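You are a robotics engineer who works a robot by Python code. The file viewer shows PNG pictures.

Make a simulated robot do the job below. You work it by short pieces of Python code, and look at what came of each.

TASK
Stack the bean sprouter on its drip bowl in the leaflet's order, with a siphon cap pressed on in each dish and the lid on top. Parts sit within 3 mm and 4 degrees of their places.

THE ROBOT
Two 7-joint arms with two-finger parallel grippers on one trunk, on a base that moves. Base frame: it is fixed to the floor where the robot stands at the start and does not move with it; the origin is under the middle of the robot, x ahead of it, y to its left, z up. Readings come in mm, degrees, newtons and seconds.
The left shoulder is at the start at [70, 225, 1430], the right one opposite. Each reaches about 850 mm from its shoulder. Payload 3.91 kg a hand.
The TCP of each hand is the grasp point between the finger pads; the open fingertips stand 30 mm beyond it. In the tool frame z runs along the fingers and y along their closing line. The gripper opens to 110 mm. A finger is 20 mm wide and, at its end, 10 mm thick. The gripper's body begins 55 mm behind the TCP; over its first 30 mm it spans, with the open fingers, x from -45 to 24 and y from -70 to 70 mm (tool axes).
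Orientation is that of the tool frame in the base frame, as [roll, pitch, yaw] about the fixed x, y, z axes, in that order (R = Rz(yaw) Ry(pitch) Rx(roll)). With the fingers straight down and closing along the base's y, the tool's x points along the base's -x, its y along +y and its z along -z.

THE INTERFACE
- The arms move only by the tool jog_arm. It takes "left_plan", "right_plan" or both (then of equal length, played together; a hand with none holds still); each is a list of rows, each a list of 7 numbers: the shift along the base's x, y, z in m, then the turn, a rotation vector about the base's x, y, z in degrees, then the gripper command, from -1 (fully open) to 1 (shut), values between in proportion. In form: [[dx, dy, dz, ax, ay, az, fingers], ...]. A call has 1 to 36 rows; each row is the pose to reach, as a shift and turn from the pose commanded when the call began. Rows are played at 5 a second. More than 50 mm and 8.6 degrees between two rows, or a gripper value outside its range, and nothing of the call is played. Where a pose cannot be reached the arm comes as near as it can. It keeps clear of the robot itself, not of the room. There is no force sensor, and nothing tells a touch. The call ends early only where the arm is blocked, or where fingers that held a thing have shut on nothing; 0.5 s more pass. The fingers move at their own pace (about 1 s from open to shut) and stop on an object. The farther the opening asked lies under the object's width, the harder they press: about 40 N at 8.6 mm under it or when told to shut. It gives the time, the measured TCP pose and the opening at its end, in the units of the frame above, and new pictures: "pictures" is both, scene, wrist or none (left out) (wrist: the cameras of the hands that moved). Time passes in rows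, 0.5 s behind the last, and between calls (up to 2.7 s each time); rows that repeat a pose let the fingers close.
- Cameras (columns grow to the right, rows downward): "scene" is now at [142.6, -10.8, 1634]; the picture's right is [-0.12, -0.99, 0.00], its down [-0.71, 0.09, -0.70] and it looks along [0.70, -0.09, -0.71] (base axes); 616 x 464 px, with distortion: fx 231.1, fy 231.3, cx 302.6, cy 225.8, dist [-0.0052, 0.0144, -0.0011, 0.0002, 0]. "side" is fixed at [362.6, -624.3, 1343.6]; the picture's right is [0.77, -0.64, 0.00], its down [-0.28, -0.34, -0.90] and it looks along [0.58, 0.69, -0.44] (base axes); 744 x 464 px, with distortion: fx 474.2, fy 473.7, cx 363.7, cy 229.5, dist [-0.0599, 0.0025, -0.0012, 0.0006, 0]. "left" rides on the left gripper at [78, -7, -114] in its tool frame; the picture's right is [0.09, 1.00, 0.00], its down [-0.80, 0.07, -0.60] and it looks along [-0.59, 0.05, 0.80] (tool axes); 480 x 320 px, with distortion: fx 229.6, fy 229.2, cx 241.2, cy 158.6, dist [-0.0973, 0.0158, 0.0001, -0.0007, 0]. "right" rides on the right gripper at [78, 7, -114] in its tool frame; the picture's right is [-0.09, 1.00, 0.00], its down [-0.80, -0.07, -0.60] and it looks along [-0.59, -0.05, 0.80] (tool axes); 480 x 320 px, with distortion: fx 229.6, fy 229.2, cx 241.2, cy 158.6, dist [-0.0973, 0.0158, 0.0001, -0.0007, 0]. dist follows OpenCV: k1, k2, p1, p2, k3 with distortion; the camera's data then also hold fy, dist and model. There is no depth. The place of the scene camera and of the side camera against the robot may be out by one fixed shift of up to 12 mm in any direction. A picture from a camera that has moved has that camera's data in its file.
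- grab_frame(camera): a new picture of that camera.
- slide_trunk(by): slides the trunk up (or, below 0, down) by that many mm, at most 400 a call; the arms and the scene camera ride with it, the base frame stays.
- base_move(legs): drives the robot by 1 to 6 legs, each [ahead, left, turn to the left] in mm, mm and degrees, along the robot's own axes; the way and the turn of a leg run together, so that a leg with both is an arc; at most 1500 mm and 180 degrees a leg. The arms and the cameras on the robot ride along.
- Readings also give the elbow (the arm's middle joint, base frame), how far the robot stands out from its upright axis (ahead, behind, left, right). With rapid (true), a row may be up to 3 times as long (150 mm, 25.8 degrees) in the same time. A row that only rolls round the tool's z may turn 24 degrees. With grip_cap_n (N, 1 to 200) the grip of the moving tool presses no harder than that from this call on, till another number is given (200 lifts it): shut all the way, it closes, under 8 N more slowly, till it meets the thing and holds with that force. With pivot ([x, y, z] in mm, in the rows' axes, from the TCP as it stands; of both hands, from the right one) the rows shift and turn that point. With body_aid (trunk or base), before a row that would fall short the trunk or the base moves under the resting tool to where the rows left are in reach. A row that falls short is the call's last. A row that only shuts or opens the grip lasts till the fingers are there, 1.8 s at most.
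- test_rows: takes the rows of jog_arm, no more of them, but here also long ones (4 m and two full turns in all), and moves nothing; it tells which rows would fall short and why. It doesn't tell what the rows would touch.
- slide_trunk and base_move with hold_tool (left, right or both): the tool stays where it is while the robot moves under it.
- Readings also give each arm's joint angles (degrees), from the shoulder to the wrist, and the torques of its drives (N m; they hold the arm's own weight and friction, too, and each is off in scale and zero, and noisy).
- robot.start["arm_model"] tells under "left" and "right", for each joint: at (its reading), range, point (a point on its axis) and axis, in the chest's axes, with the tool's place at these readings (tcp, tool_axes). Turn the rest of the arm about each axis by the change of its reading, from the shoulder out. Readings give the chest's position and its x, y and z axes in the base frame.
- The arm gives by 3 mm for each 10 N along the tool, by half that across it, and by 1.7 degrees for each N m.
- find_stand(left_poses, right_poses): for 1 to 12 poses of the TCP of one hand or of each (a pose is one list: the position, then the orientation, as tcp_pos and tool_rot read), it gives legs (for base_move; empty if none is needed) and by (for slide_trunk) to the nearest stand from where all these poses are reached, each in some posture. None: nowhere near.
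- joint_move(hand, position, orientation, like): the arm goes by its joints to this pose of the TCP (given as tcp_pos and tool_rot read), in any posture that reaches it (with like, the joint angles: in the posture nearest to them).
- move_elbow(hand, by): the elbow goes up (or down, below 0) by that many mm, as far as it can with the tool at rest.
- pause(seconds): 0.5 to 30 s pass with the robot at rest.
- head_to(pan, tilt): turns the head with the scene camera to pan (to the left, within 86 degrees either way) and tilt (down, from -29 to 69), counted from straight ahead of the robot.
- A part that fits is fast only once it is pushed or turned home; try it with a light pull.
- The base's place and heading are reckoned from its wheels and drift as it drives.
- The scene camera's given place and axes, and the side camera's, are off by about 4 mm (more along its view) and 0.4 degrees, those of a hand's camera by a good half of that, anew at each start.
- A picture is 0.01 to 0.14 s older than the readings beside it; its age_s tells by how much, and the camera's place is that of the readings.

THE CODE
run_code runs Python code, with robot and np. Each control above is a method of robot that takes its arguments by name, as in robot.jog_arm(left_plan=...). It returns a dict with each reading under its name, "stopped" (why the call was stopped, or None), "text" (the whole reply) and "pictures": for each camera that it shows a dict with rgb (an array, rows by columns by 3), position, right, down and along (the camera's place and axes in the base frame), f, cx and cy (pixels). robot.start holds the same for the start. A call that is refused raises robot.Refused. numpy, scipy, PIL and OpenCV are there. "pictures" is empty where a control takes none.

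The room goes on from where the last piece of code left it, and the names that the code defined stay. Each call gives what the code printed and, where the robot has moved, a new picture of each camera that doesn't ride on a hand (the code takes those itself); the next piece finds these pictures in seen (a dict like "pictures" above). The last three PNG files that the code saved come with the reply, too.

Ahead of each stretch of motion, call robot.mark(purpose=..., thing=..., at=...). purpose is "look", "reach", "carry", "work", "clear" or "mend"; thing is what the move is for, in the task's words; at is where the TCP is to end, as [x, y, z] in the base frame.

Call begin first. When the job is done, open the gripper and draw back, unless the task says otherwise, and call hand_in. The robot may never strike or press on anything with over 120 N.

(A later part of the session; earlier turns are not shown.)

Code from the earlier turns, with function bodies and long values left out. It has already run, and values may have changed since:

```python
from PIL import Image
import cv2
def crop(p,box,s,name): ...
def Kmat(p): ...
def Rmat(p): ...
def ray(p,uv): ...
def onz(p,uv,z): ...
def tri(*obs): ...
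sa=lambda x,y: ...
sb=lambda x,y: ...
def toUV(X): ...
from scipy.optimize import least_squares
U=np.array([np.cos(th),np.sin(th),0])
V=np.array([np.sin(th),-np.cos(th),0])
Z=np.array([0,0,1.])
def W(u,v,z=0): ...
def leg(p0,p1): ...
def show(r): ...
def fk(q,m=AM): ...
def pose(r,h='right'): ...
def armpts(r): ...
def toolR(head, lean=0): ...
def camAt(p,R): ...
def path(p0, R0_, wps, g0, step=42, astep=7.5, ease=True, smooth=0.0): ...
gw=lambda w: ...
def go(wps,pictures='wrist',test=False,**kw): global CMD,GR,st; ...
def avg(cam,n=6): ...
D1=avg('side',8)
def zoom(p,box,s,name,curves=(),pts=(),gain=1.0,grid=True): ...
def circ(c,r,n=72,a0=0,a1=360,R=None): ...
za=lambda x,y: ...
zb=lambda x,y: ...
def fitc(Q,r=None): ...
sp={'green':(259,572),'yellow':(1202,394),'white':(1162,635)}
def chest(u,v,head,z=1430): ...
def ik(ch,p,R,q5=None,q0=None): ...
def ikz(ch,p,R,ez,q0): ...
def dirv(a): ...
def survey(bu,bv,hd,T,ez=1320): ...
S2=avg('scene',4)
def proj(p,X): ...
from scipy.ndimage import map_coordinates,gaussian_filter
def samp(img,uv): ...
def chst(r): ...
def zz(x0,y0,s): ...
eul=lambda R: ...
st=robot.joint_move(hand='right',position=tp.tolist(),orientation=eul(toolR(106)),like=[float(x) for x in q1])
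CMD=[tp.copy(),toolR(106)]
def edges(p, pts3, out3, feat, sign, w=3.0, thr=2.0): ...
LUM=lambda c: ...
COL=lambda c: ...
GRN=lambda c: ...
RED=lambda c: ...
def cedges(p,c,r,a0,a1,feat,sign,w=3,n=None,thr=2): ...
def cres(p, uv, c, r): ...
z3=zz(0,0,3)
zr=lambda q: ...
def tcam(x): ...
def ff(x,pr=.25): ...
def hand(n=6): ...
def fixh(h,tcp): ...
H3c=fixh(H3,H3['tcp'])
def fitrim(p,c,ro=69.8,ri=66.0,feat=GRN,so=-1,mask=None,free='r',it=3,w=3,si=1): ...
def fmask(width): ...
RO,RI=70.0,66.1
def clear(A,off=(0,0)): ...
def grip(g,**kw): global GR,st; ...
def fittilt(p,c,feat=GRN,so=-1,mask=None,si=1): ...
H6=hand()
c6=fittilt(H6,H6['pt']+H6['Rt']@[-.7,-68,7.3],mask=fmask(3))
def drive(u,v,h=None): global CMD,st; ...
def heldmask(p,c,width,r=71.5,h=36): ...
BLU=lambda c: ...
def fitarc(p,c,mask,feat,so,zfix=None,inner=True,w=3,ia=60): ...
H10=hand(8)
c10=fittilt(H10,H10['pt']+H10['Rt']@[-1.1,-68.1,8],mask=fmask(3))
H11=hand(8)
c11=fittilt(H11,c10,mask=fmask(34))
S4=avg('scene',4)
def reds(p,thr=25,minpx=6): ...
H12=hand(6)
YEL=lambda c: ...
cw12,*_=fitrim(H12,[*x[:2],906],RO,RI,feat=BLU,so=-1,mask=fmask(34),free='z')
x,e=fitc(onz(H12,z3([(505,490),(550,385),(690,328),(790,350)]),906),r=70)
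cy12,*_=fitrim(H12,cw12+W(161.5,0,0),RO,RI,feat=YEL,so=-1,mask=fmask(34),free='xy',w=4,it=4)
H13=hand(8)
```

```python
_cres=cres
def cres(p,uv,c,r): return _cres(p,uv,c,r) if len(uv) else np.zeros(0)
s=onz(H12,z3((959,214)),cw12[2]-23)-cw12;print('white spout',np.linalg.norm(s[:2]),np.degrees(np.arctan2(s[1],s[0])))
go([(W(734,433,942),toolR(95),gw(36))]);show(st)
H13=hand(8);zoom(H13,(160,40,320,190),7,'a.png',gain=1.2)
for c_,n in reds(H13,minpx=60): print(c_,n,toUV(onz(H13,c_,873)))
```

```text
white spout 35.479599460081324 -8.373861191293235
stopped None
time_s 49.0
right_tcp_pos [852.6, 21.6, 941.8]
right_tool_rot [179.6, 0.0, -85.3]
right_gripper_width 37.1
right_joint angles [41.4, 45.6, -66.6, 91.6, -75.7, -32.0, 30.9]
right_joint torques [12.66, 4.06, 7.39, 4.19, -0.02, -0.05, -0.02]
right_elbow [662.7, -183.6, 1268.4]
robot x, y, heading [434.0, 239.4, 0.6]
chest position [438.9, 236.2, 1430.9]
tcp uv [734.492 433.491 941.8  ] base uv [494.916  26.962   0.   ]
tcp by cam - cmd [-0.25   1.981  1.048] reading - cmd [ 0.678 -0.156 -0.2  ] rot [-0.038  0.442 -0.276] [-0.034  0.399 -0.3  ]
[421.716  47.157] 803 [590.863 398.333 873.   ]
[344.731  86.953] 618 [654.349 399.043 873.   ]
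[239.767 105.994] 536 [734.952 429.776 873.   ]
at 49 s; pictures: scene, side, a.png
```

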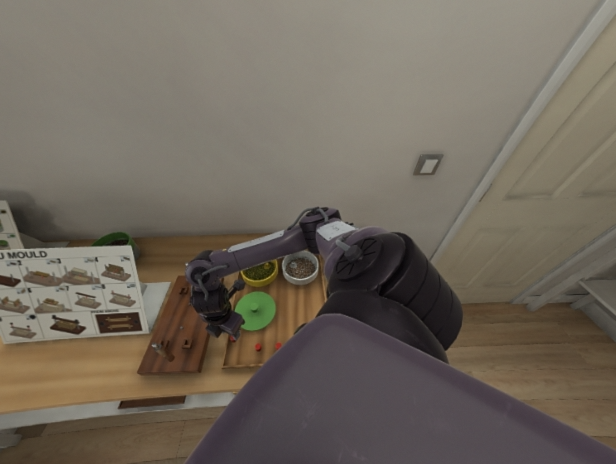

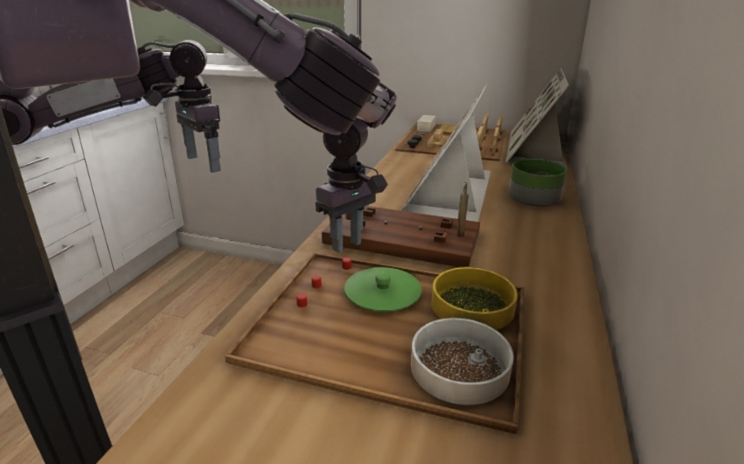

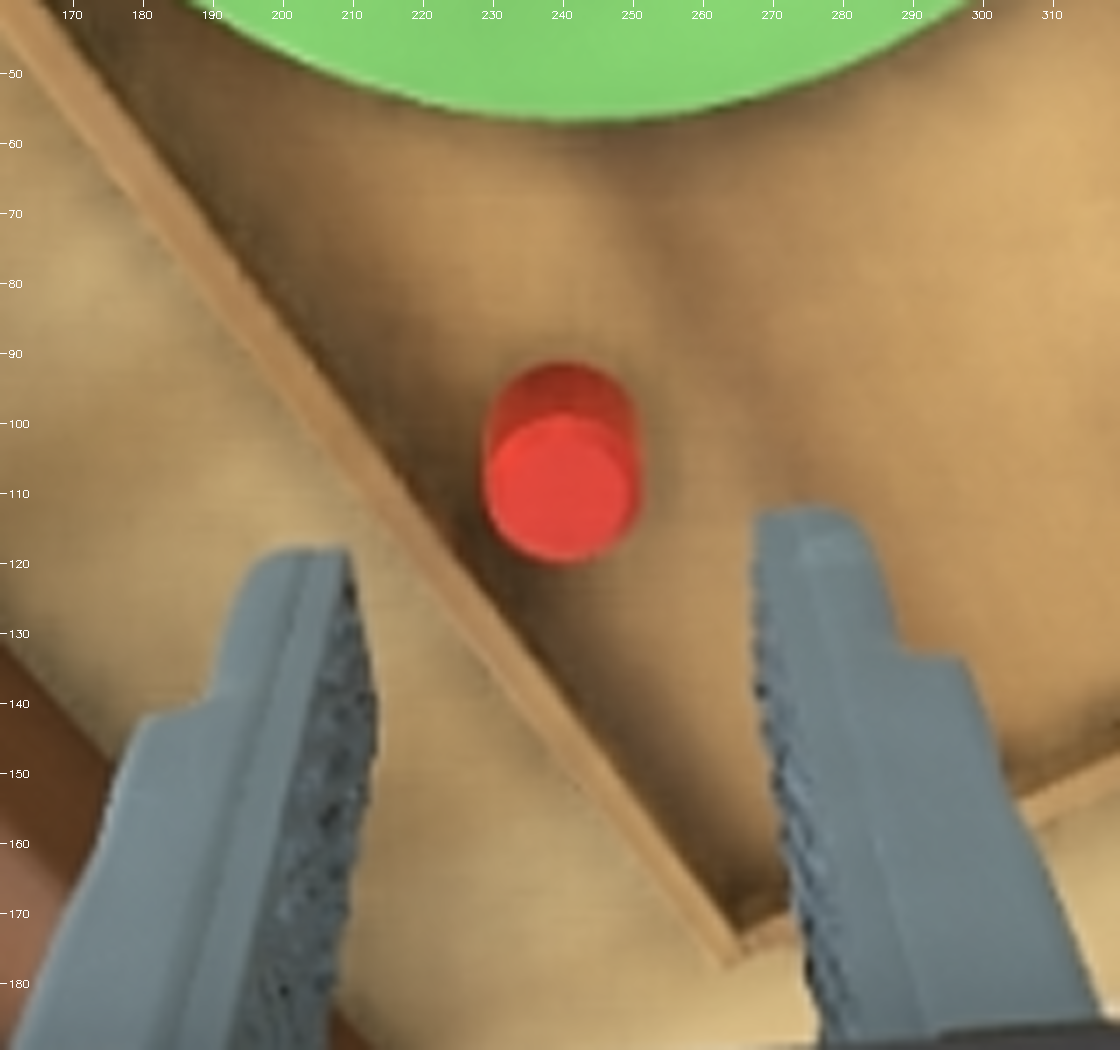

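```python
RD=lambda c:c[...,0]-1.6*c[...,1]
def capfit(p,c,r,h,mask=None,free='rh',ha=80):
    # c: centre of the bottom
    c=np.array(c,float)
    for k in range(3):
        d=p['position']-c;ac=np.degrees(np.arctan2(d[1],d[0]))
        eb=cedges(p,c,r,ac-ha,ac+ha,lambda x:x[...,1],1,3-k*.5,n=30);et=cedges(p,c+h*Z,r,ac+180-ha,ac+180+ha,lambda x:x[...,1],1,3-k*.5,n=30)
        if mask is not None: eb=eb[mask(eb)];et=et[mask(et)]
        if free=='rh':
            f=least_squares(lambda x:np.r_[cres(p,eb,c+[x[0],x[1],0],r+x[2]),cres(p,et,c+[x[0],x[1],h+x[3]],r+x[2])],np.zeros(4),loss='cauchy',f_scale=.3);c=c+[*f.x[:2],0];r+=f.x[2];h+=f.x[3]
        elif free=='z':
            f=least_squares(lambda x:np.r_[cres(p,eb,c+x,r),cres(p,et,c+x+h*Z,r)],np.zeros(3),loss='cauchy',f_scale=.3);c=c+f.x
        else:
            f=least_squares(lambda x:np.r_[cres(p,eb,c+[*x,0],r),cres(p,et,c+[*x,h],r)],np.zeros(2),loss='cauchy',f_scale=.3);c=c+[*f.x,0]
    print('cap',c,'uv',toUV(c),'r',round(r,2),'h',round(h,2),len(eb),len(et),'mad',np.median(np.abs(f.fun)).round(2));return c,r,h
caps13=[capfit(H13,onz(H13,c_,873)-8*Z,8,16) for c_,n in reds(H13,minpx=60)]
capsD=[capfit(D1,onz(D1,za(*q),878.7)-16*Z,8,16) for q in [(100,309),(188,200),(370,91)]]
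for cs in(caps13,capsD): print([np.linalg.norm(cs[i][0]-cs[j][0]).round(2) for i,j in((0,1),(1,2),(0,2))])
print(np.linalg.norm((caps13[2][0]-cw12)[:2]),np.linalg.norm(capsD[2][0][:2]-[800.347,-315.182]))
print('tray rim',toUV(onz(H13,zz(160,40,7)([(742,932),(725,966),(300,340),(1000,835)]),873)))
c_,r_,h_=caps13[2];zoom(H13,(210,75,270,135),14,'a.png',[circ(c_,r_),circ(c_+h_*Z,r_)])
zoom(H10,(165,130,215,180),18,'b.png',gain=1.6)
```

```text
cap [712.705 -24.517 865.   ] uv [591.416 398.467 865.   ] r 9.08 h 15.81 30 30 mad 0.07
cap [766.919   8.191 865.   ] uv [654.725 399.458 865.   ] r 9.08 h 15.84 30 30 mad 0.12
cap [850.306  23.812 865.   ] uv [733.719 430.4   865.   ] r 8.53 h 15.36 30 30 mad 0.16
cap [717.078 -33.35  862.7  ] uv [590.444 408.275 862.7  ] r 7.97 h 17.1 30 30 mad 0.12
cap [770.879  -0.082 862.7  ] uv [653.699 408.574 862.7  ] r 8.06 h 16.6 30 30 mad 0.08
cap [854.932  16.539 862.7  ] uv [733.788 439.019 862.7  ] r 8.42 h 16.37 30 27 mad 0.06
[np.float64(63.32), np.float64(84.84), np.float64(145.84)]
[np.float64(63.26), np.float64(85.68), np.float64(146.6)]
337.68361594860505 336.1824599698584
tray rim [[1138.73   137.192 1202.966]
 [-264.432  -36.368 -277.726]
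 [ 880.383    9.432  873.   ]]
at 49 s; pictures: a.png, b.png
```

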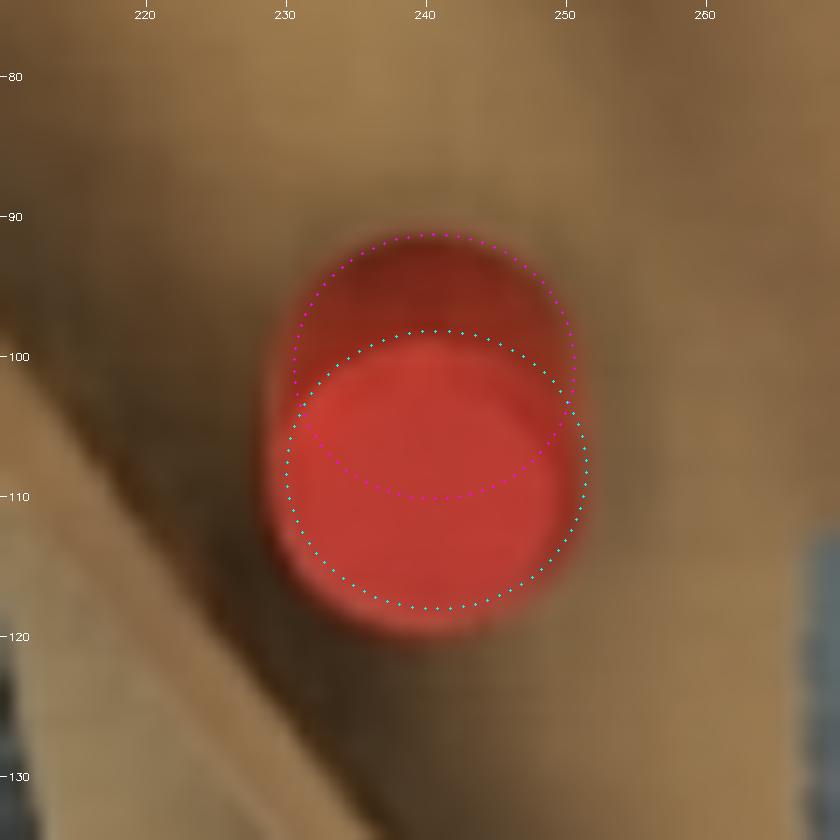

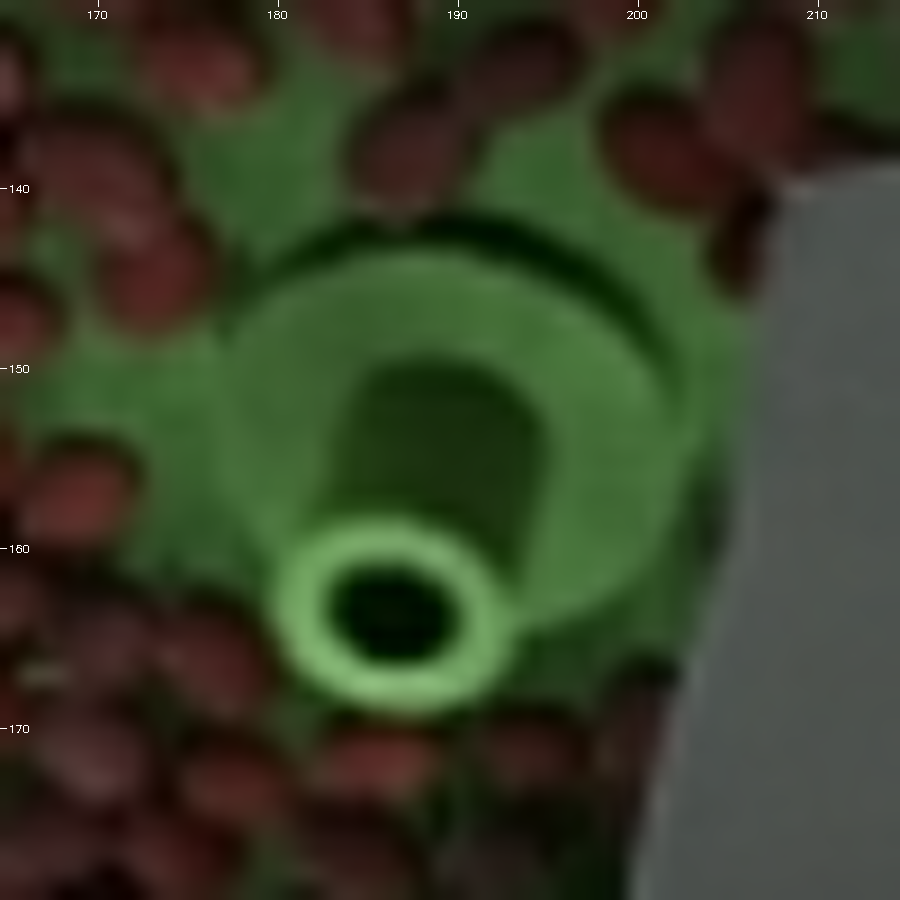

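```python
def toUV(X):
    X=np.array(X,float);return np.stack([X@U,X@V,X@Z],-1)
RD=lambda c:c[...,0]-1.35*c[...,1]
def capfit(p,c,r=9.,h=16.,mask=None,free='xy',ha=80,feat=RD):
    c=np.array(c,float)
    for k in range(3):
        d=p['position']-c;ac=np.degrees(np.arctan2(d[1],d[0]))
        eb=cedges(p,c,r,ac-ha,ac+ha,feat,-1,3-k*.5,n=30);et=cedges(p,c+h*Z,r,ac+180-ha,ac+180+ha,feat,-1,3-k*.5,n=30)
        if mask is not None: eb=eb[mask(eb)];et=et[mask(et)]
        if free=='rh':
            f=least_squares(lambda x:np.r_[cres(p,eb,c+[x[0],x[1],0],r+x[2]),cres(p,et,c+[x[0],x[1],h+x[3]],r+x[2])],np.zeros(4),loss='cauchy',f_scale=.3);c=c+[*f.x[:2],0];r+=f.x[2];h+=f.x[3]
        elif free=='z':
            f=least_squares(lambda x:np.r_[cres(p,eb,c+x,r),cres(p,et,c+x+h*Z,r)],np.zeros(3),loss='cauchy',f_scale=.3);c=c+f.x
        else:
            f=least_squares(lambda x:np.r_[cres(p,eb,c+[*x,0],r),cres(p,et,c+[*x,h],r)],np.zeros(2),loss='cauchy',f_scale=.3);c=c+[*f.x,0]
    print('cap',c,'uv',toUV(c),'r',round(r,2),'h',round(h,2),len(eb),len(et),'mad',np.median(np.abs(f.fun)).round(2),'tool',p['Rt'].T@(c-p['pt']) if 'Rt' in p else '');return c,r,h
caps13=[capfit(H13,c_[0],free='rh') for c_ in caps13]
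k1=caps13[2][0]
print('tray rim',toUV(onz(H13,zz(160,40,7)([(742,932),(725,966),(300,340),(1000,835)]),873)))
d=k1+35.5*Z-H13['pt']
go([(CMD[0]+d*[1,1,.45],toolR(95),gw(28)),(CMD[0]+d,toolR(95),gw(28))],step=14);show(st)
H14=hand(8);k14,r_,h_=capfit(H14,k1,free='rh',ha=70);capfit(H14,k1,caps13[2][1],caps13[2][2],free='z',ha=70)
zoom(H14,(190,85,290,175),11,'a.png',[circ(k14,r_),circ(k14+h_*Z,r_)])
```

```text
cap [712.69  -24.519 865.   ] uv [591.402 398.461 865.   ] r 9.07 h 15.77 30 30 mad 0.09 tool [ 36.645 141.876  79.15 ]
cap [766.894   8.241 865.   ] uv [654.73  399.403 865.   ] r 9.07 h 15.62 30 30 mad 0.07 tool [ 8.46 85.16 78.71]
cap [850.881  24.389 865.   ] uv [734.512 430.215 865.   ] r 9.07 h 15.84 30 30 mad 0.1 tool [-0.716  0.131 78.052]
tray rim [[751.564 355.163 873.   ]
 [756.786 350.797 873.   ]
 [751.605 458.533 873.   ]
 [712.871 351.006 873.   ]]
stopped None
time_s 50.6
right_tcp_pos [853.6, 22.0, 903.2]
right_tool_rot [-179.7, 0.1, -85.2]
right_gripper_width 27.0
right_joint angles [39.0, 43.6, -68.4, 85.8, -68.1, -33.0, 24.4]
right_joint torques [7.95, 2.81, 3.87, 2.86, 0.15, 0.27, -0.05]
right_elbow [660.7, -178.1, 1255.7]
robot x, y, heading [434.0, 239.3, 0.6]
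chest position [435.9, 236.3, 1430.5]
tcp uv [735.552 433.682 903.2  ] base uv [494.863  27.047   0.   ]
tcp by cam - cmd [ 2.738 -0.02   5.207] reading - cmd [ 2.469 -0.408  3.748] rot [ 0.039 -0.346 -0.296] [ 0.125 -0.29  -0.2  ]
cap [851.078  22.579 865.   ] uv [733.72  431.855 865.   ] r 8.31 h 17.45 30 30 mad 0.15 tool [-0.412  3.006 39.641]
cap [851.27   24.946 861.557] uv [735.137 429.949 861.557] r 9.07 h 15.84 30 30 mad 0.17 tool [-2.754  2.641 43.087]
at 51 s; pictures: scene, side, a.png
```

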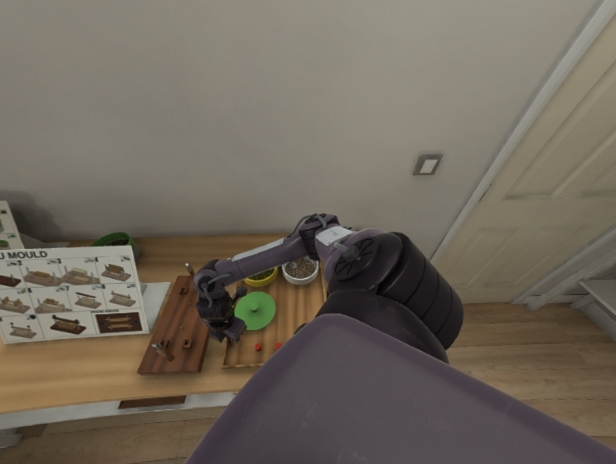

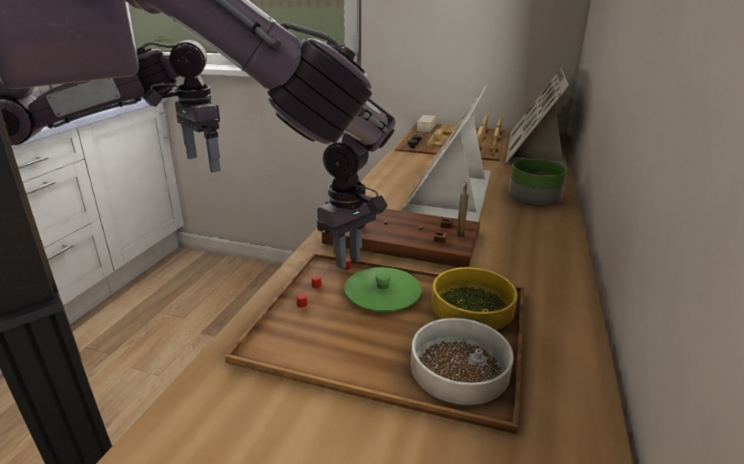

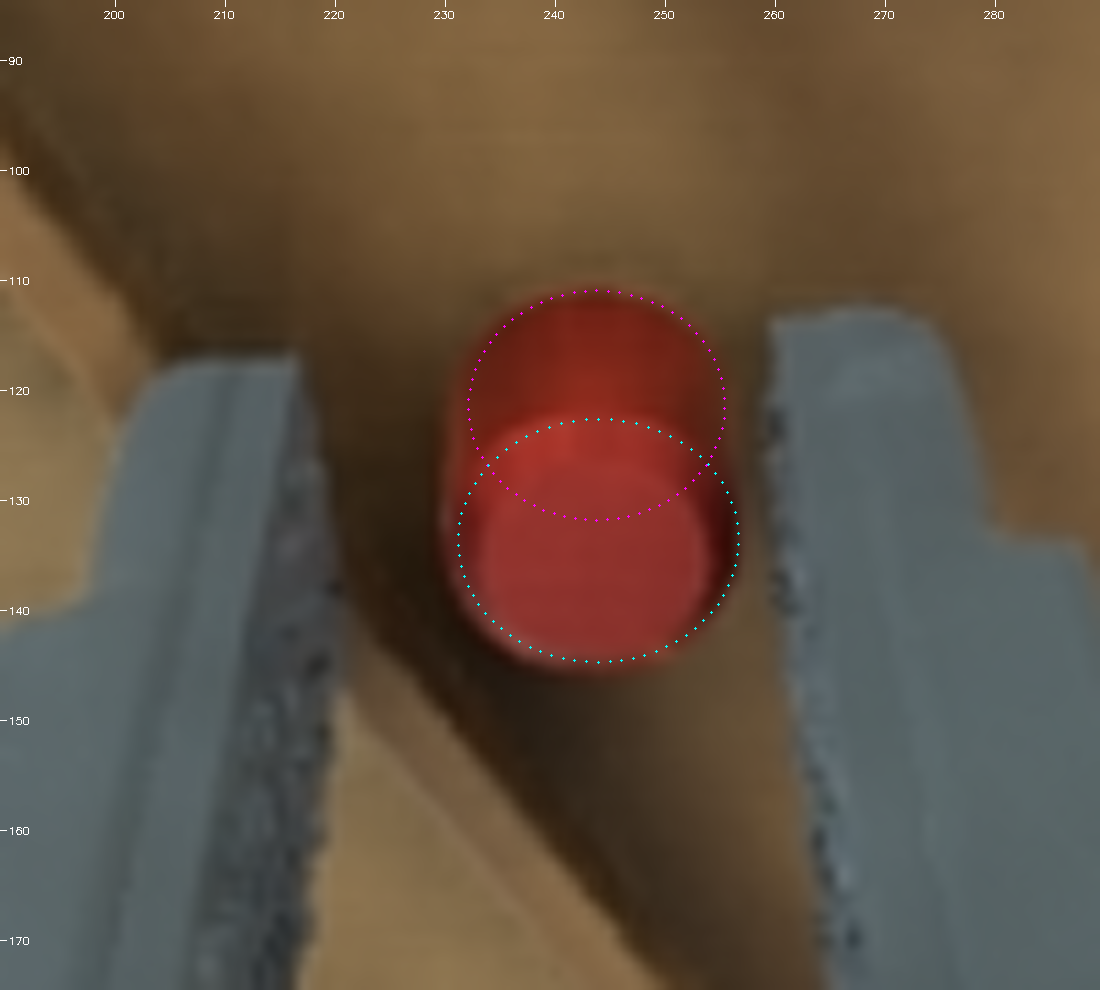

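```python
robot.mark(purpose='mend',thing='siphon cap',at=(k1+35*Z).tolist())
p=CMD[0].copy()
go([(p+9*Z,toolR(92),gw(32)),(p+9*Z,toolR(44),gw(32)),(p+5*Z,toolR(36),gw(32)),(p,toolR(34),gw(32))],step=7,astep=8.4);show(st)
H15=hand(8);k15,r_,h_=capfit(H15,k1,free='rh',ha=85);capfit(H15,k1,9.07,15.8,free='z',ha=85)
zoom(H15,(190,85,290,175),11,'a.png',[circ(k15,r_),circ(k15+h_*Z,r_)])
```

```text
stopped None
time_s 53.5
right_tcp_pos [851.8, 21.9, 898.1]
right_tool_rot [179.7, -0.2, -146.3]
right_gripper_width 32.4
right_joint angles [31.0, 40.8, -56.5, 84.2, -71.6, -38.6, 80.6]
right_joint torques [12.53, 4.47, 6.12, 4.58, -0.09, -0.06, -0.03]
right_elbow [637.4, -168.0, 1234.8]
robot x, y, heading [434.0, 239.4, 0.6]
chest position [437.2, 237.2, 1431.6]
tcp uv [733.973 432.813 898.1  ] base uv [494.916  26.962   0.   ]
tcp by cam - cmd [0.079 0.486 0.927] reading - cmd [ 0.669 -0.508 -1.352] rot [ 0.169  0.362 -0.384] [ 0.138  0.333 -0.301]
cap [850.838  22.79  865.   ] uv [733.628 431.549 865.   ] r 8.8 h 15.73 30 28 mad 0.11 tool [ 0.239 -0.092 35.38 ]
cap [852.43   23.661 861.688] uv [735.44  431.653 861.688] r 9.07 h 15.8 30 28 mad 0.11 tool [-1.58  -0.267 38.685]
at 54 s; pictures: scene, side, a.png
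```

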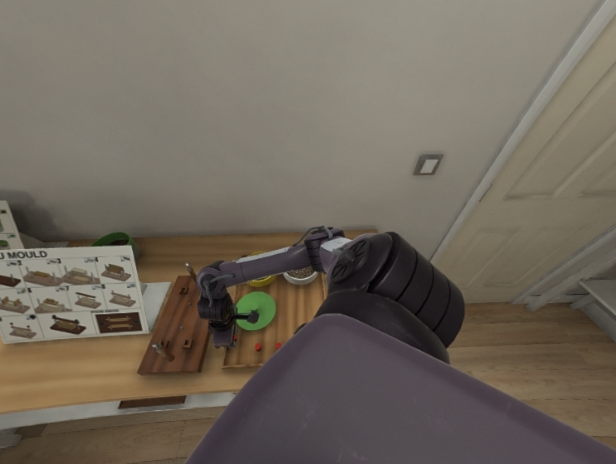

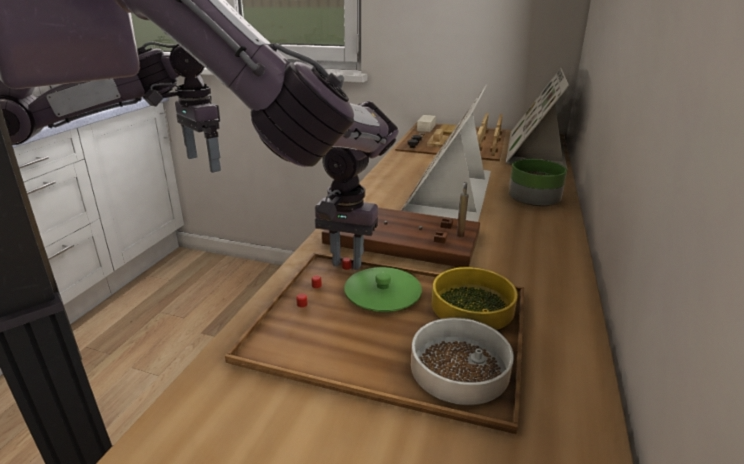

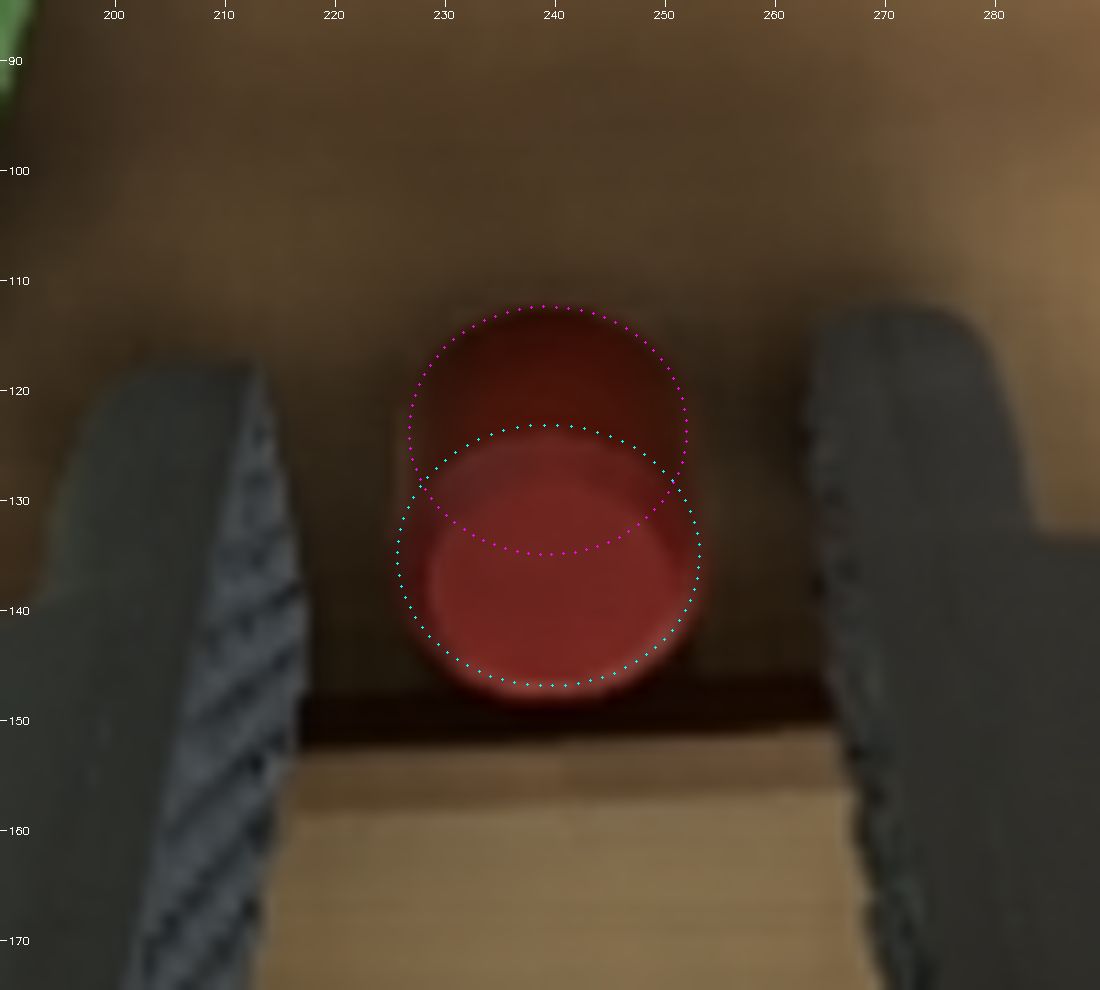

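```python
robot.mark(purpose='reach',thing='siphon cap',at=CMD[0].tolist())
grip(1.)
H16=hand(8)
robot.mark(purpose='carry',thing='siphon cap',at=W(1258,755,950).tolist())
go([(CMD[0]+W(0,15,45),toolR(36),1.),(W(620,748,1003),toolR(95),1.)],smooth=.8);show(st)
H17=hand(8)
k16,r_,h_=capfit(H16,k15,free='rh',ha=60);k17,r2,h2=capfit(H17,H17['pt']+H17['Rt']@[0,0,35.4],free='rh',ha=60)
Image.fromarray(np.hstack([zoom(H16,(205,95,275,175),10,None,[circ(k16,r_),circ(k16+h_*Z,r_)],gain=1.6),zoom(H17,(205,95,275,175),10,None,[circ(k17,r2),circ(k17+h2*Z,r2)],gain=1.3)])).save('a.png')
A=armpts(st);print('clear at B',clear(A+[640,0,0]))
```

```text
width 16.9 None
tcp by cam - cmd [-0.352  0.064  0.775] reading - cmd [ 0.269 -0.908 -1.552] rot [ 0.203  0.426 -0.375] [ 0.221  0.389 -0.301]
stopped None
time_s 57.0
right_tcp_pos [923.2, -306.6, 1002.8]
right_tool_rot [179.9, -0.3, -85.3]
right_gripper_width 17.5
right_joint angles [57.2, 59.7, -67.2, 48.8, -74.7, -8.2, -19.2]
right_joint torques [13.98, 7.88, 6.39, 1.49, 0.0, -0.16, 0.06]
right_elbow [652.5, -235.6, 1346.1]
robot x, y, heading [434.0, 239.4, 0.6]
chest position [436.9, 234.1, 1429.0]
tcp uv [ 620.445  749.233 1002.8  ] base uv [494.916  26.962   0.   ]
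tcp by cam - cmd [-0.19  -0.53   0.068] reading - cmd [ 1.031 -0.81  -0.2  ] rot [-0.317  0.146 -0.363] [-0.307  0.074 -0.3  ]
cap [851.799  23.181 865.   ] uv [734.651 431.726 865.   ] r 9.57 h 13.04 30 23 mad 0.1 tool [-1.391 -0.223 35.22 ]
cap [ 921.96  -306.517  967.669] uv [619.437 748.505 967.669] r 8.42 h 18.73 30 30 mad 0.16 tool [ 0.007 -0.071 35.4  ]
clear at B 123.09229448504445
at 57 s; pictures: scene, side, a.png
```

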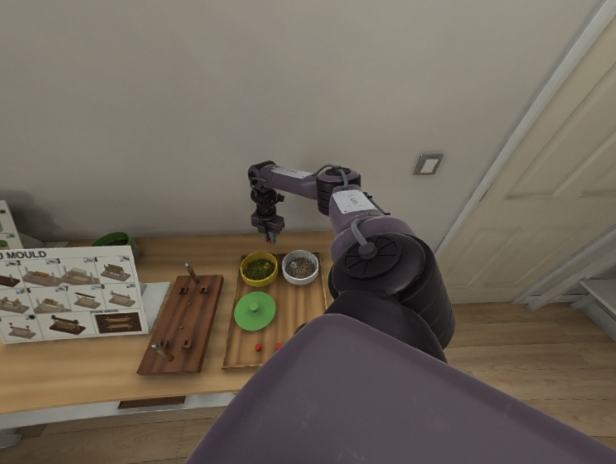

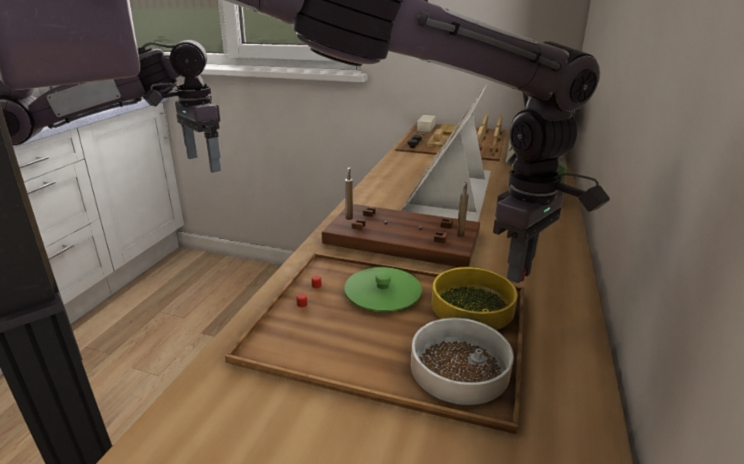

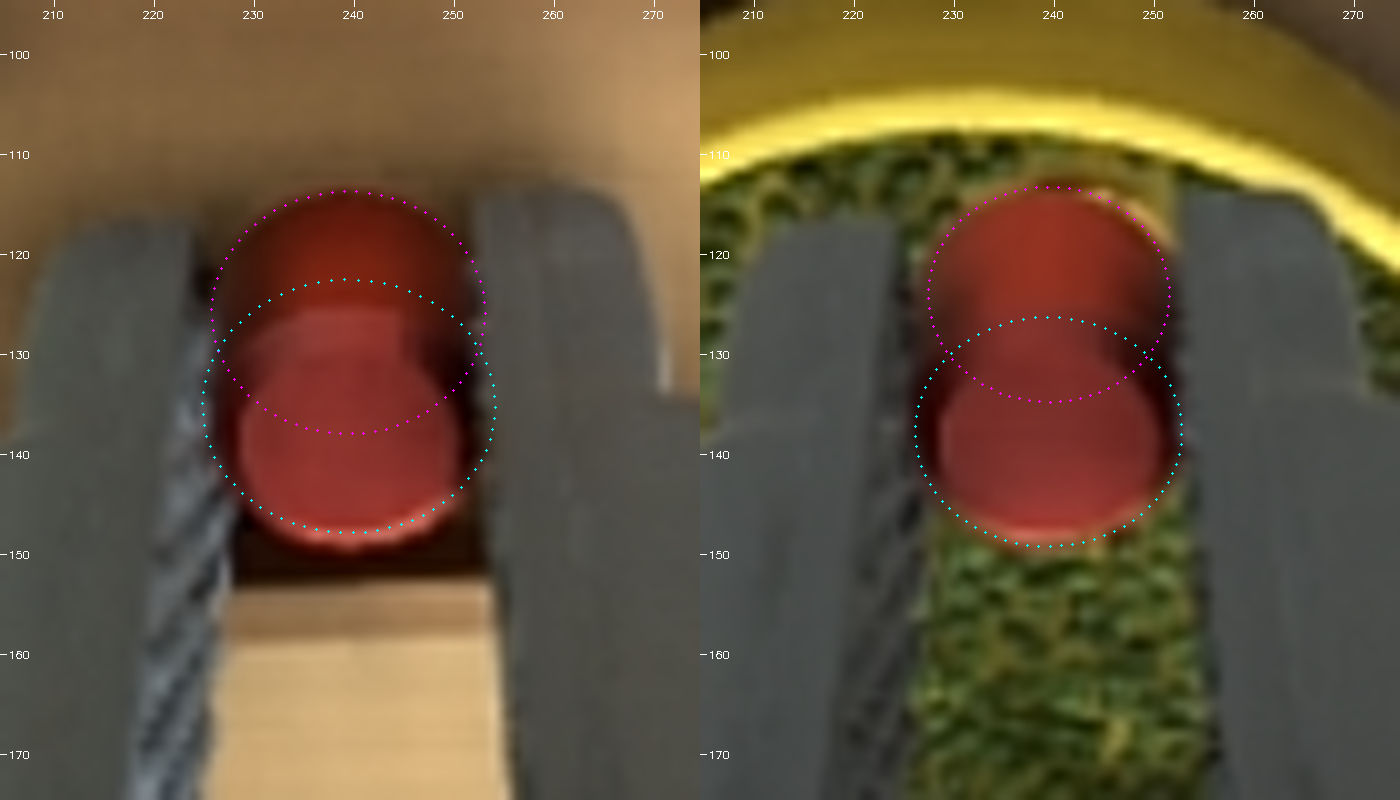

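```python
def prof_edges(p,col,r0,r1,feat=LUM,wd=4):
    f=feat(p['rgbf'][r0:r1,col-wd:col+wd+1].mean(1));x=np.arange(r0,r1);xx=np.arange(r0,r1-1,.05)
    from scipy.interpolate import CubicSpline
    g=np.abs(CubicSpline(x,f)(xx,1));from scipy.signal import find_peaks
    i,_=find_peaks(g,height=4);return [(round(xx[j],2),round(g[j],1)) for j in i]
for Hh in (H15,H16):
    e=prof_edges(Hh,250,145,165,wd=1);print(e)
    for z in (874,):
        print([toUV(onz(Hh,(250,r),z))[0].round(2) for r,_ in e],toUV(Hh['position']))
e=prof_edges(H15,222,140,165,wd=2);print(e,[toUV(onz(H15,(222,r),874))[0].round(2) for r,_ in e])
def spout(p,uv,z,r=5.,rh=2.6):
    c=onz(p,uv,z)
    for k in range(3):
        eh=cedges(p,c,rh,0,355,LUM,1,1.5,n=36);eo=cedges(p,c,r,0,355,LUM,-1,1.5,n=36)
        f=least_squares(lambda x:np.r_[cres(p,eh,c+[x[0],x[1],0],rh+x[2]),cres(p,eo,c+[x[0],x[1],0],r+x[3])],np.zeros(4),loss='cauchy',f_scale=.2);c=c+[*f.x[:2],0];rh+=f.x[2];r+=f.x[3]
    print('spout',c,round(r,2),round(rh,2),len(eh),len(eo),np.median(np.abs(f.fun)).round(2));return c,proj(p,c)
# spout in the dish's frame, from two distances
c3,*_=fitrim(H3c,[720.8,-174.4,906],RO,RI,mask=fmask(110),free='z')
obs=[]
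for Hh,cc,uv,hd in((H3c,c3,(210.2,117.5),106),(H6,c6,(186.6,163.3),85),(H10,c10,(186.3,163.6),86)):
    s,uvs=spout(Hh,uv,cc[2]-23)
    for dz in(-25,-23,-21,-19):
        s=onz(Hh,uvs,cc[2]+dz)-cc;print('   ',dz,np.linalg.norm(s[:2]).round(2),(np.degrees(np.arctan2(s[1],s[0]))-hd).round(2))
s,uvs=spout(H12,z3((959,214)),cw12[2]-23)
for dz in(-25,-23,-21,-19):
    s=onz(H12,uvs,cw12[2]+dz)-cw12;s2=onz(D1,za(*sp['white']),903.1+dz)-[800.347,-315.182,0];s3=onz(D1,za(*sp['green']),903.4+dz)-[713.302,-176.139,0];print(dz,[(np.linalg.norm(s[:2]).round(2),np.degrees(np.arctan2(s[1],s[0])).round(2)) for s in(s,s2,s3)])
s=onz(H10,(186.3,163.6),c10[2]-21)
zoom(H10,(165,130,215,180),18,'b.png',[circ(s,5),circ(s-11*Z,5),circ(s-11*Z,10),circ(s-14*Z,10)],gain=1.6)
```

```text
[(np.float64(151.5), np.float64(48.6)), (np.float64(157.3), np.float64(19.7))]
[np.float64(751.21), np.float64(756.29)] [ 659.018  427.066 1008.29 ]
[(np.float64(145.75), np.float64(16.6)), (np.float64(152.55), np.float64(48.8)), (np.float64(154.7), np.float64(8.2)), (np.float64(158.3), np.float64(23.2)), (np.float64(159.8), np.float64(4.8))]
[np.float64(745.65), np.float64(751.4), np.float64(753.27), np.float64(756.46), np.float64(757.81)] [ 658.494  427.324 1008.189]
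[(np.float64(147.5), np.float64(9.0)), (np.float64(152.6), np.float64(36.1)), (np.float64(158.45), np.float64(17.3))] [np.float64(746.55), np.float64(750.87), np.float64(756.0)]
fit [ 720.948 -174.127  905.409] uv [519.126 529.712 905.409] 70.0 66.1 n 96 100 mad 0.07
spout [ 689.423 -156.335  882.409] 5.11 2.42 36 36 0.04
    -25 36.63 43.1
    -23 36.2 44.56
    -21 35.8 46.05
    -19 35.42 47.57
spout [ 764.124 -428.796  955.865] 5.08 2.7 36 36 0.06
    -25 37.04 40.38
    -23 36.42 42.76
    -21 35.85 45.23
    -19 35.35 47.76
spout [1467.235   26.775  920.735] 5.08 2.71 36 36 0.05
    -25 37.14 40.31
    -23 36.52 42.67
    -21 35.96 45.11
    -19 35.47 47.62
spout [ 829.829 -314.058  882.494] 4.99 2.63 36 36 0.06
-25 [(np.float64(34.61), np.float64(-6.89)), (np.float64(39.0), np.float64(-3.33)), (np.float64(35.42), np.float64(145.12))]
-23 [(np.float64(35.3), np.float64(-7.77)), (np.float64(37.06), np.float64(-5.55)), (np.float64(35.48), np.float64(149.06))]
-21 [(np.float64(36.0), np.float64(-8.61)), (np.float64(35.18), np.float64(-8.01)), (np.float64(35.72), np.float64(152.98))]
-19 [(np.float64(36.71), np.float64(-9.42)), (np.float64(33.37), np.float64(-10.74)), (np.float64(36.12), np.float64(156.82))]
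at 57 s; pictures: b.png
```

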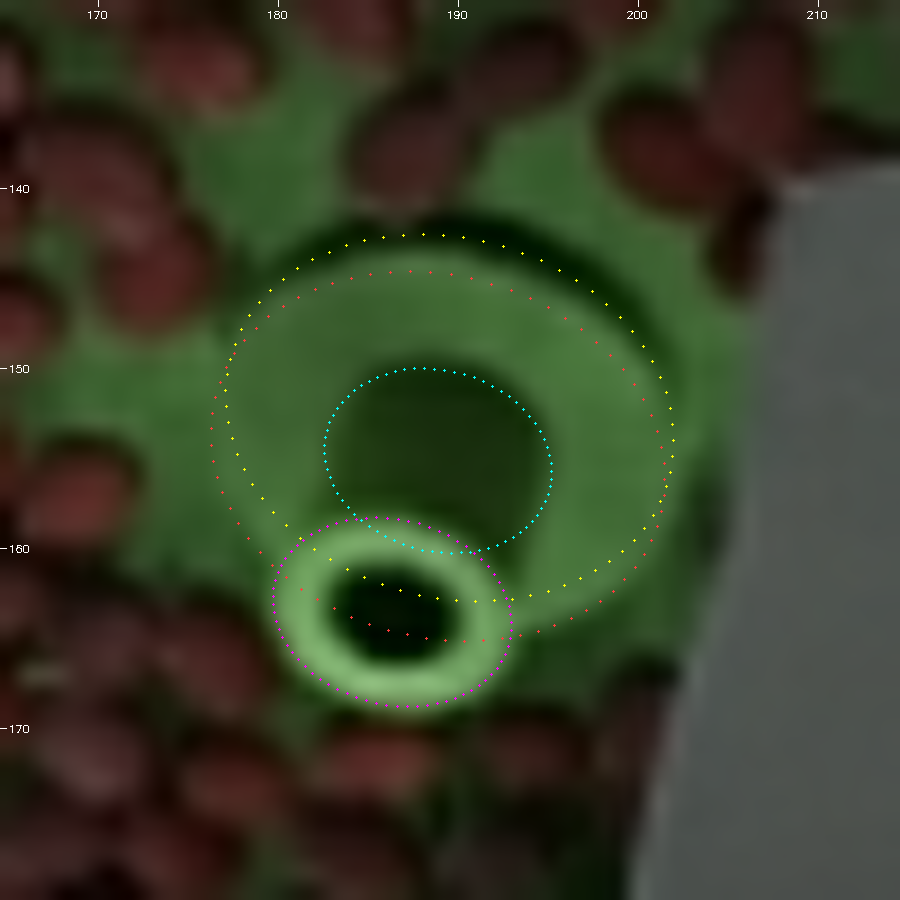

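```python
drive(1138,36);print('clear',clear(armpts(st)))
H18=hand(8)
def findrim(p,z,feat,mask,guess,rng=45):
    # coarse search of a rim's place by edge strength
    F=gaussian_filter(feat(p['rgbf']),1.0);best=None
    for du in np.arange(-rng,rng+1,1.5):
        for dv in np.arange(-rng,rng+1,1.5):
            c=np.r_[guess[:2],z]+W(du,dv);d=p['position']-c;ac=np.degrees(np.arctan2(d[1],d[0]));ha=np.degrees(np.arccos(min(1,RO/np.linalg.norm(d[:2]))))
            a=proj(p,circ(c,RO-2,40,ac+ha,ac+360-ha));b=proj(p,circ(c,RO+2,40,ac+ha,ac+360-ha))
            ok=mask(a)&mask(b)&(b[:,0]>0)&(b[:,0]<479)&(b[:,1]>0)
            s=(map_coordinates(F,a[ok].T[::-1],order=1)-map_coordinates(F,b[ok].T[::-1],order=1)).clip(-30,30).sum()
            if best is None or s>best[0]: best=(s,c)
    return best[1]
def capmask():
    fm=fmask(18);return lambda uv:fm(uv)&~((abs(uv[:,0]-239)<18)&(uv[:,1]>109)&(uv[:,1]<153))
c18=findrim(H18,943.5,GRN,capmask(),W(1263,791));c18,*_=fitrim(H18,c18,RO,RI,mask=capmask(),free='z')
s18=c18+36*dirv(131)-21*Z
zoom(H18,(100,0,380,200),5,'a.png',[circ(c18,RO),circ(s18,5,24)],gain=1.3)
```

```text
stopped None
time_s 61.0
right_tcp_pos [1466.3, 22.3, 1001.3]
right_tool_rot [179.9, -0.2, -85.6]
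right_gripper_width 17.5
right_joint angles [57.2, 59.8, -67.2, 48.7, -74.7, -8.0, -19.4]
right_joint torques [15.03, 6.52, 5.94, 1.06, -0.13, -0.17, 0.0]
right_elbow [1198.4, 98.2, 1343.4]
robot x, y, heading [982.8, 572.1, 0.3]
chest position [984.7, 566.2, 1428.7]
tcp uv [1255.31   758.109 1001.3  ] base uv [1136.628   35.636    0.   ]
cmd-meas [1.123 1.732 1.7  ]
clear 133.04310236744124
tcp by cam - cmd [-1.21  -0.79  -0.852] reading - cmd [-1.123 -1.732 -1.7  ] rot [-0.184  0.103 -0.347] [-0.207  0.084 -0.33 ]
fit [1489.059   -7.015  943.485] uv [1259.076  795.03   943.485] 70.0 66.1 n 90 52 mad 0.08
at 61 s; pictures: scene, side, a.png
```

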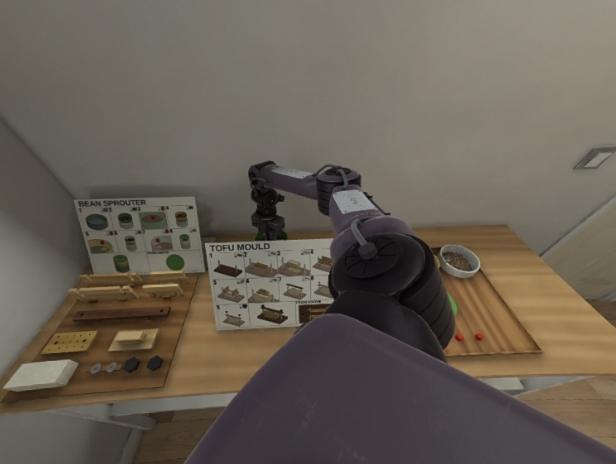

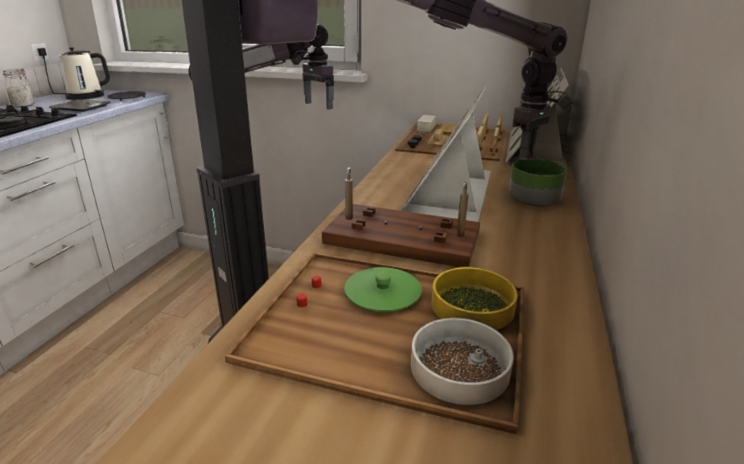

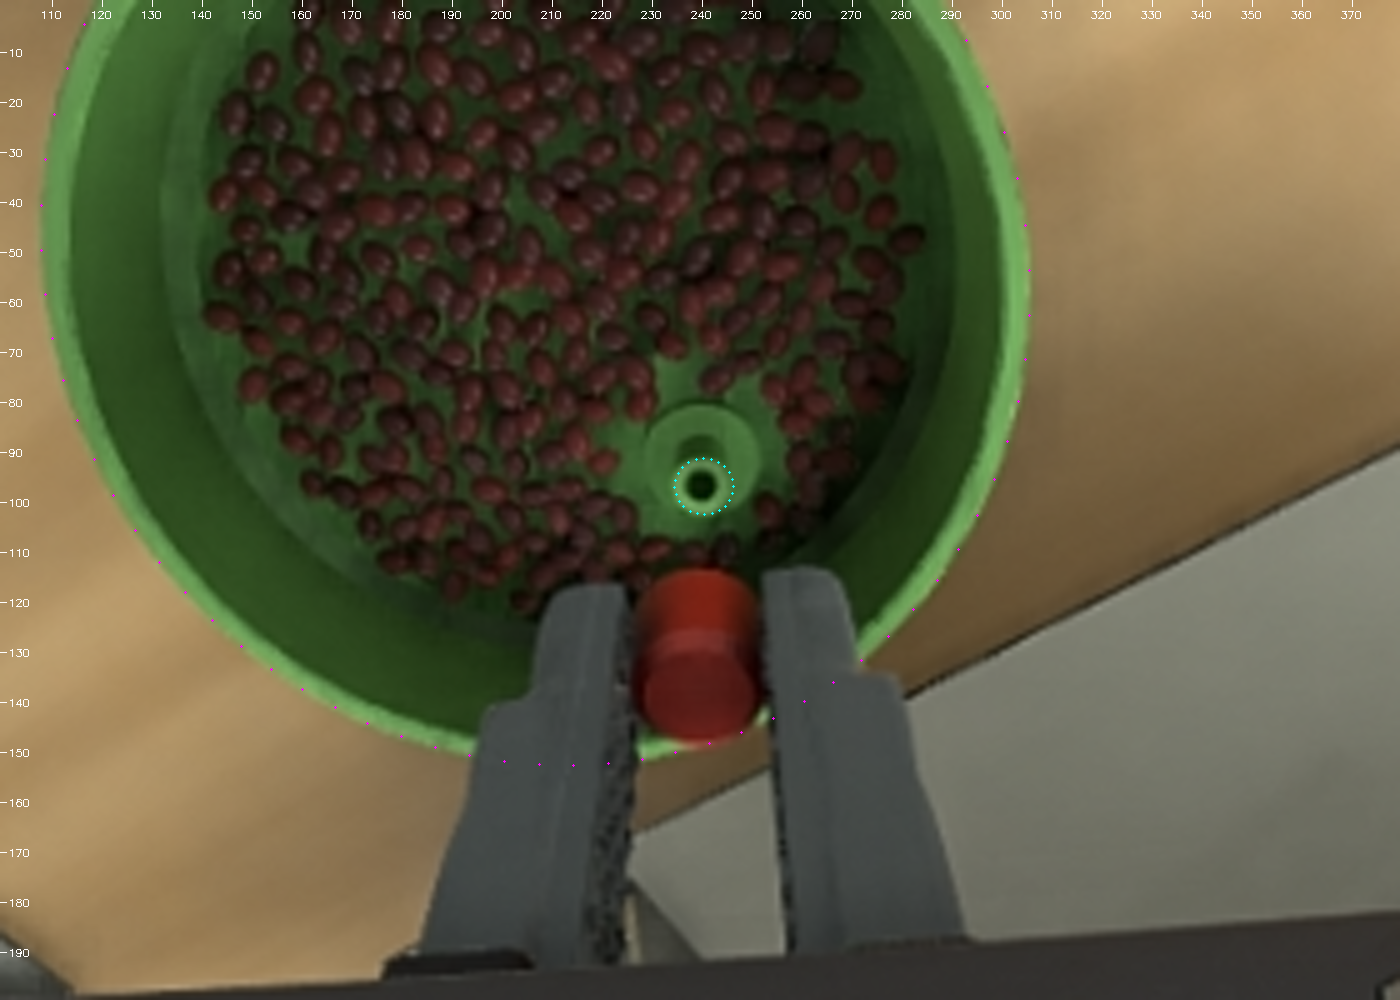

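```python
s18,_=spout(H18,proj(H18,s18),c18[2]-21);SP=s18-c18;print(SP,np.linalg.norm(SP[:2]),np.degrees(np.arctan2(SP[1],SP[0])))
def capmodel(p,t,R=np.eye(3)):
    f=lambda X:p['pt']+(X@R.T+t)@p['Rt'].T
    return [f(circ([0,0,0],9,40)),f(circ([0,0,-16],9,40)),f(circ([0,0,-18],7,40))]
KT=np.array([-.5,-.15,34.7])
Image.fromarray(np.hstack([zoom(Hh,(218,102,262,158),11,None,capmodel(Hh,KT),gain=1.5) for Hh in (H16,H17,H18)])).save('a.png')
for Hh in (H15,H16,H17,H18): print(np.array(prof_edges(Hh,239,105,156,RD,wd=2)).T,np.array(prof_edges(Hh,239,118,135,lambda c:c[...,2]*2,wd=2)).T)
k=H18['pt']+H18['Rt']@KT;print('spout - cap',s18-k)
```

```text
spout [1465.969   19.969  922.485] 4.84 2.6 36 36 0.07
[-23.09   26.984 -21.   ] 35.514664053288506 130.55312847973596
[[112.5  146.55 148.85 152.05]
 [ 17.6   18.6   15.2    9.  ]] [[123.8  125.8  128.45]
 [ 26.2    4.6    5.3 ]]
[[113.6  125.35 146.25 147.6  150.   152.85]
 [ 16.7    4.6    6.2   13.7   12.8   10.3 ]] [[125.35 129.55]
 [ 27.5    6.7 ]]
[[106.   107.6  112.7  124.85 146.15 147.85 149.35 153.15]
 [ 14.5   25.5   25.4    4.2    6.4   24.6   33.5    6.4 ]] [[124.55 126.5 ]
 [  5.5    4.8 ]]
[[107.5  112.6  114.35 125.4  146.15 148.15]
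 [ 16.9   14.2   15.6    6.1    4.2   22.8 ]] [[125.35 129.55]
 [ 20.3   15.5 ]]
spout - cap [ -0.293  -3.672 -44.962]
at 61 s; pictures: a.png
```

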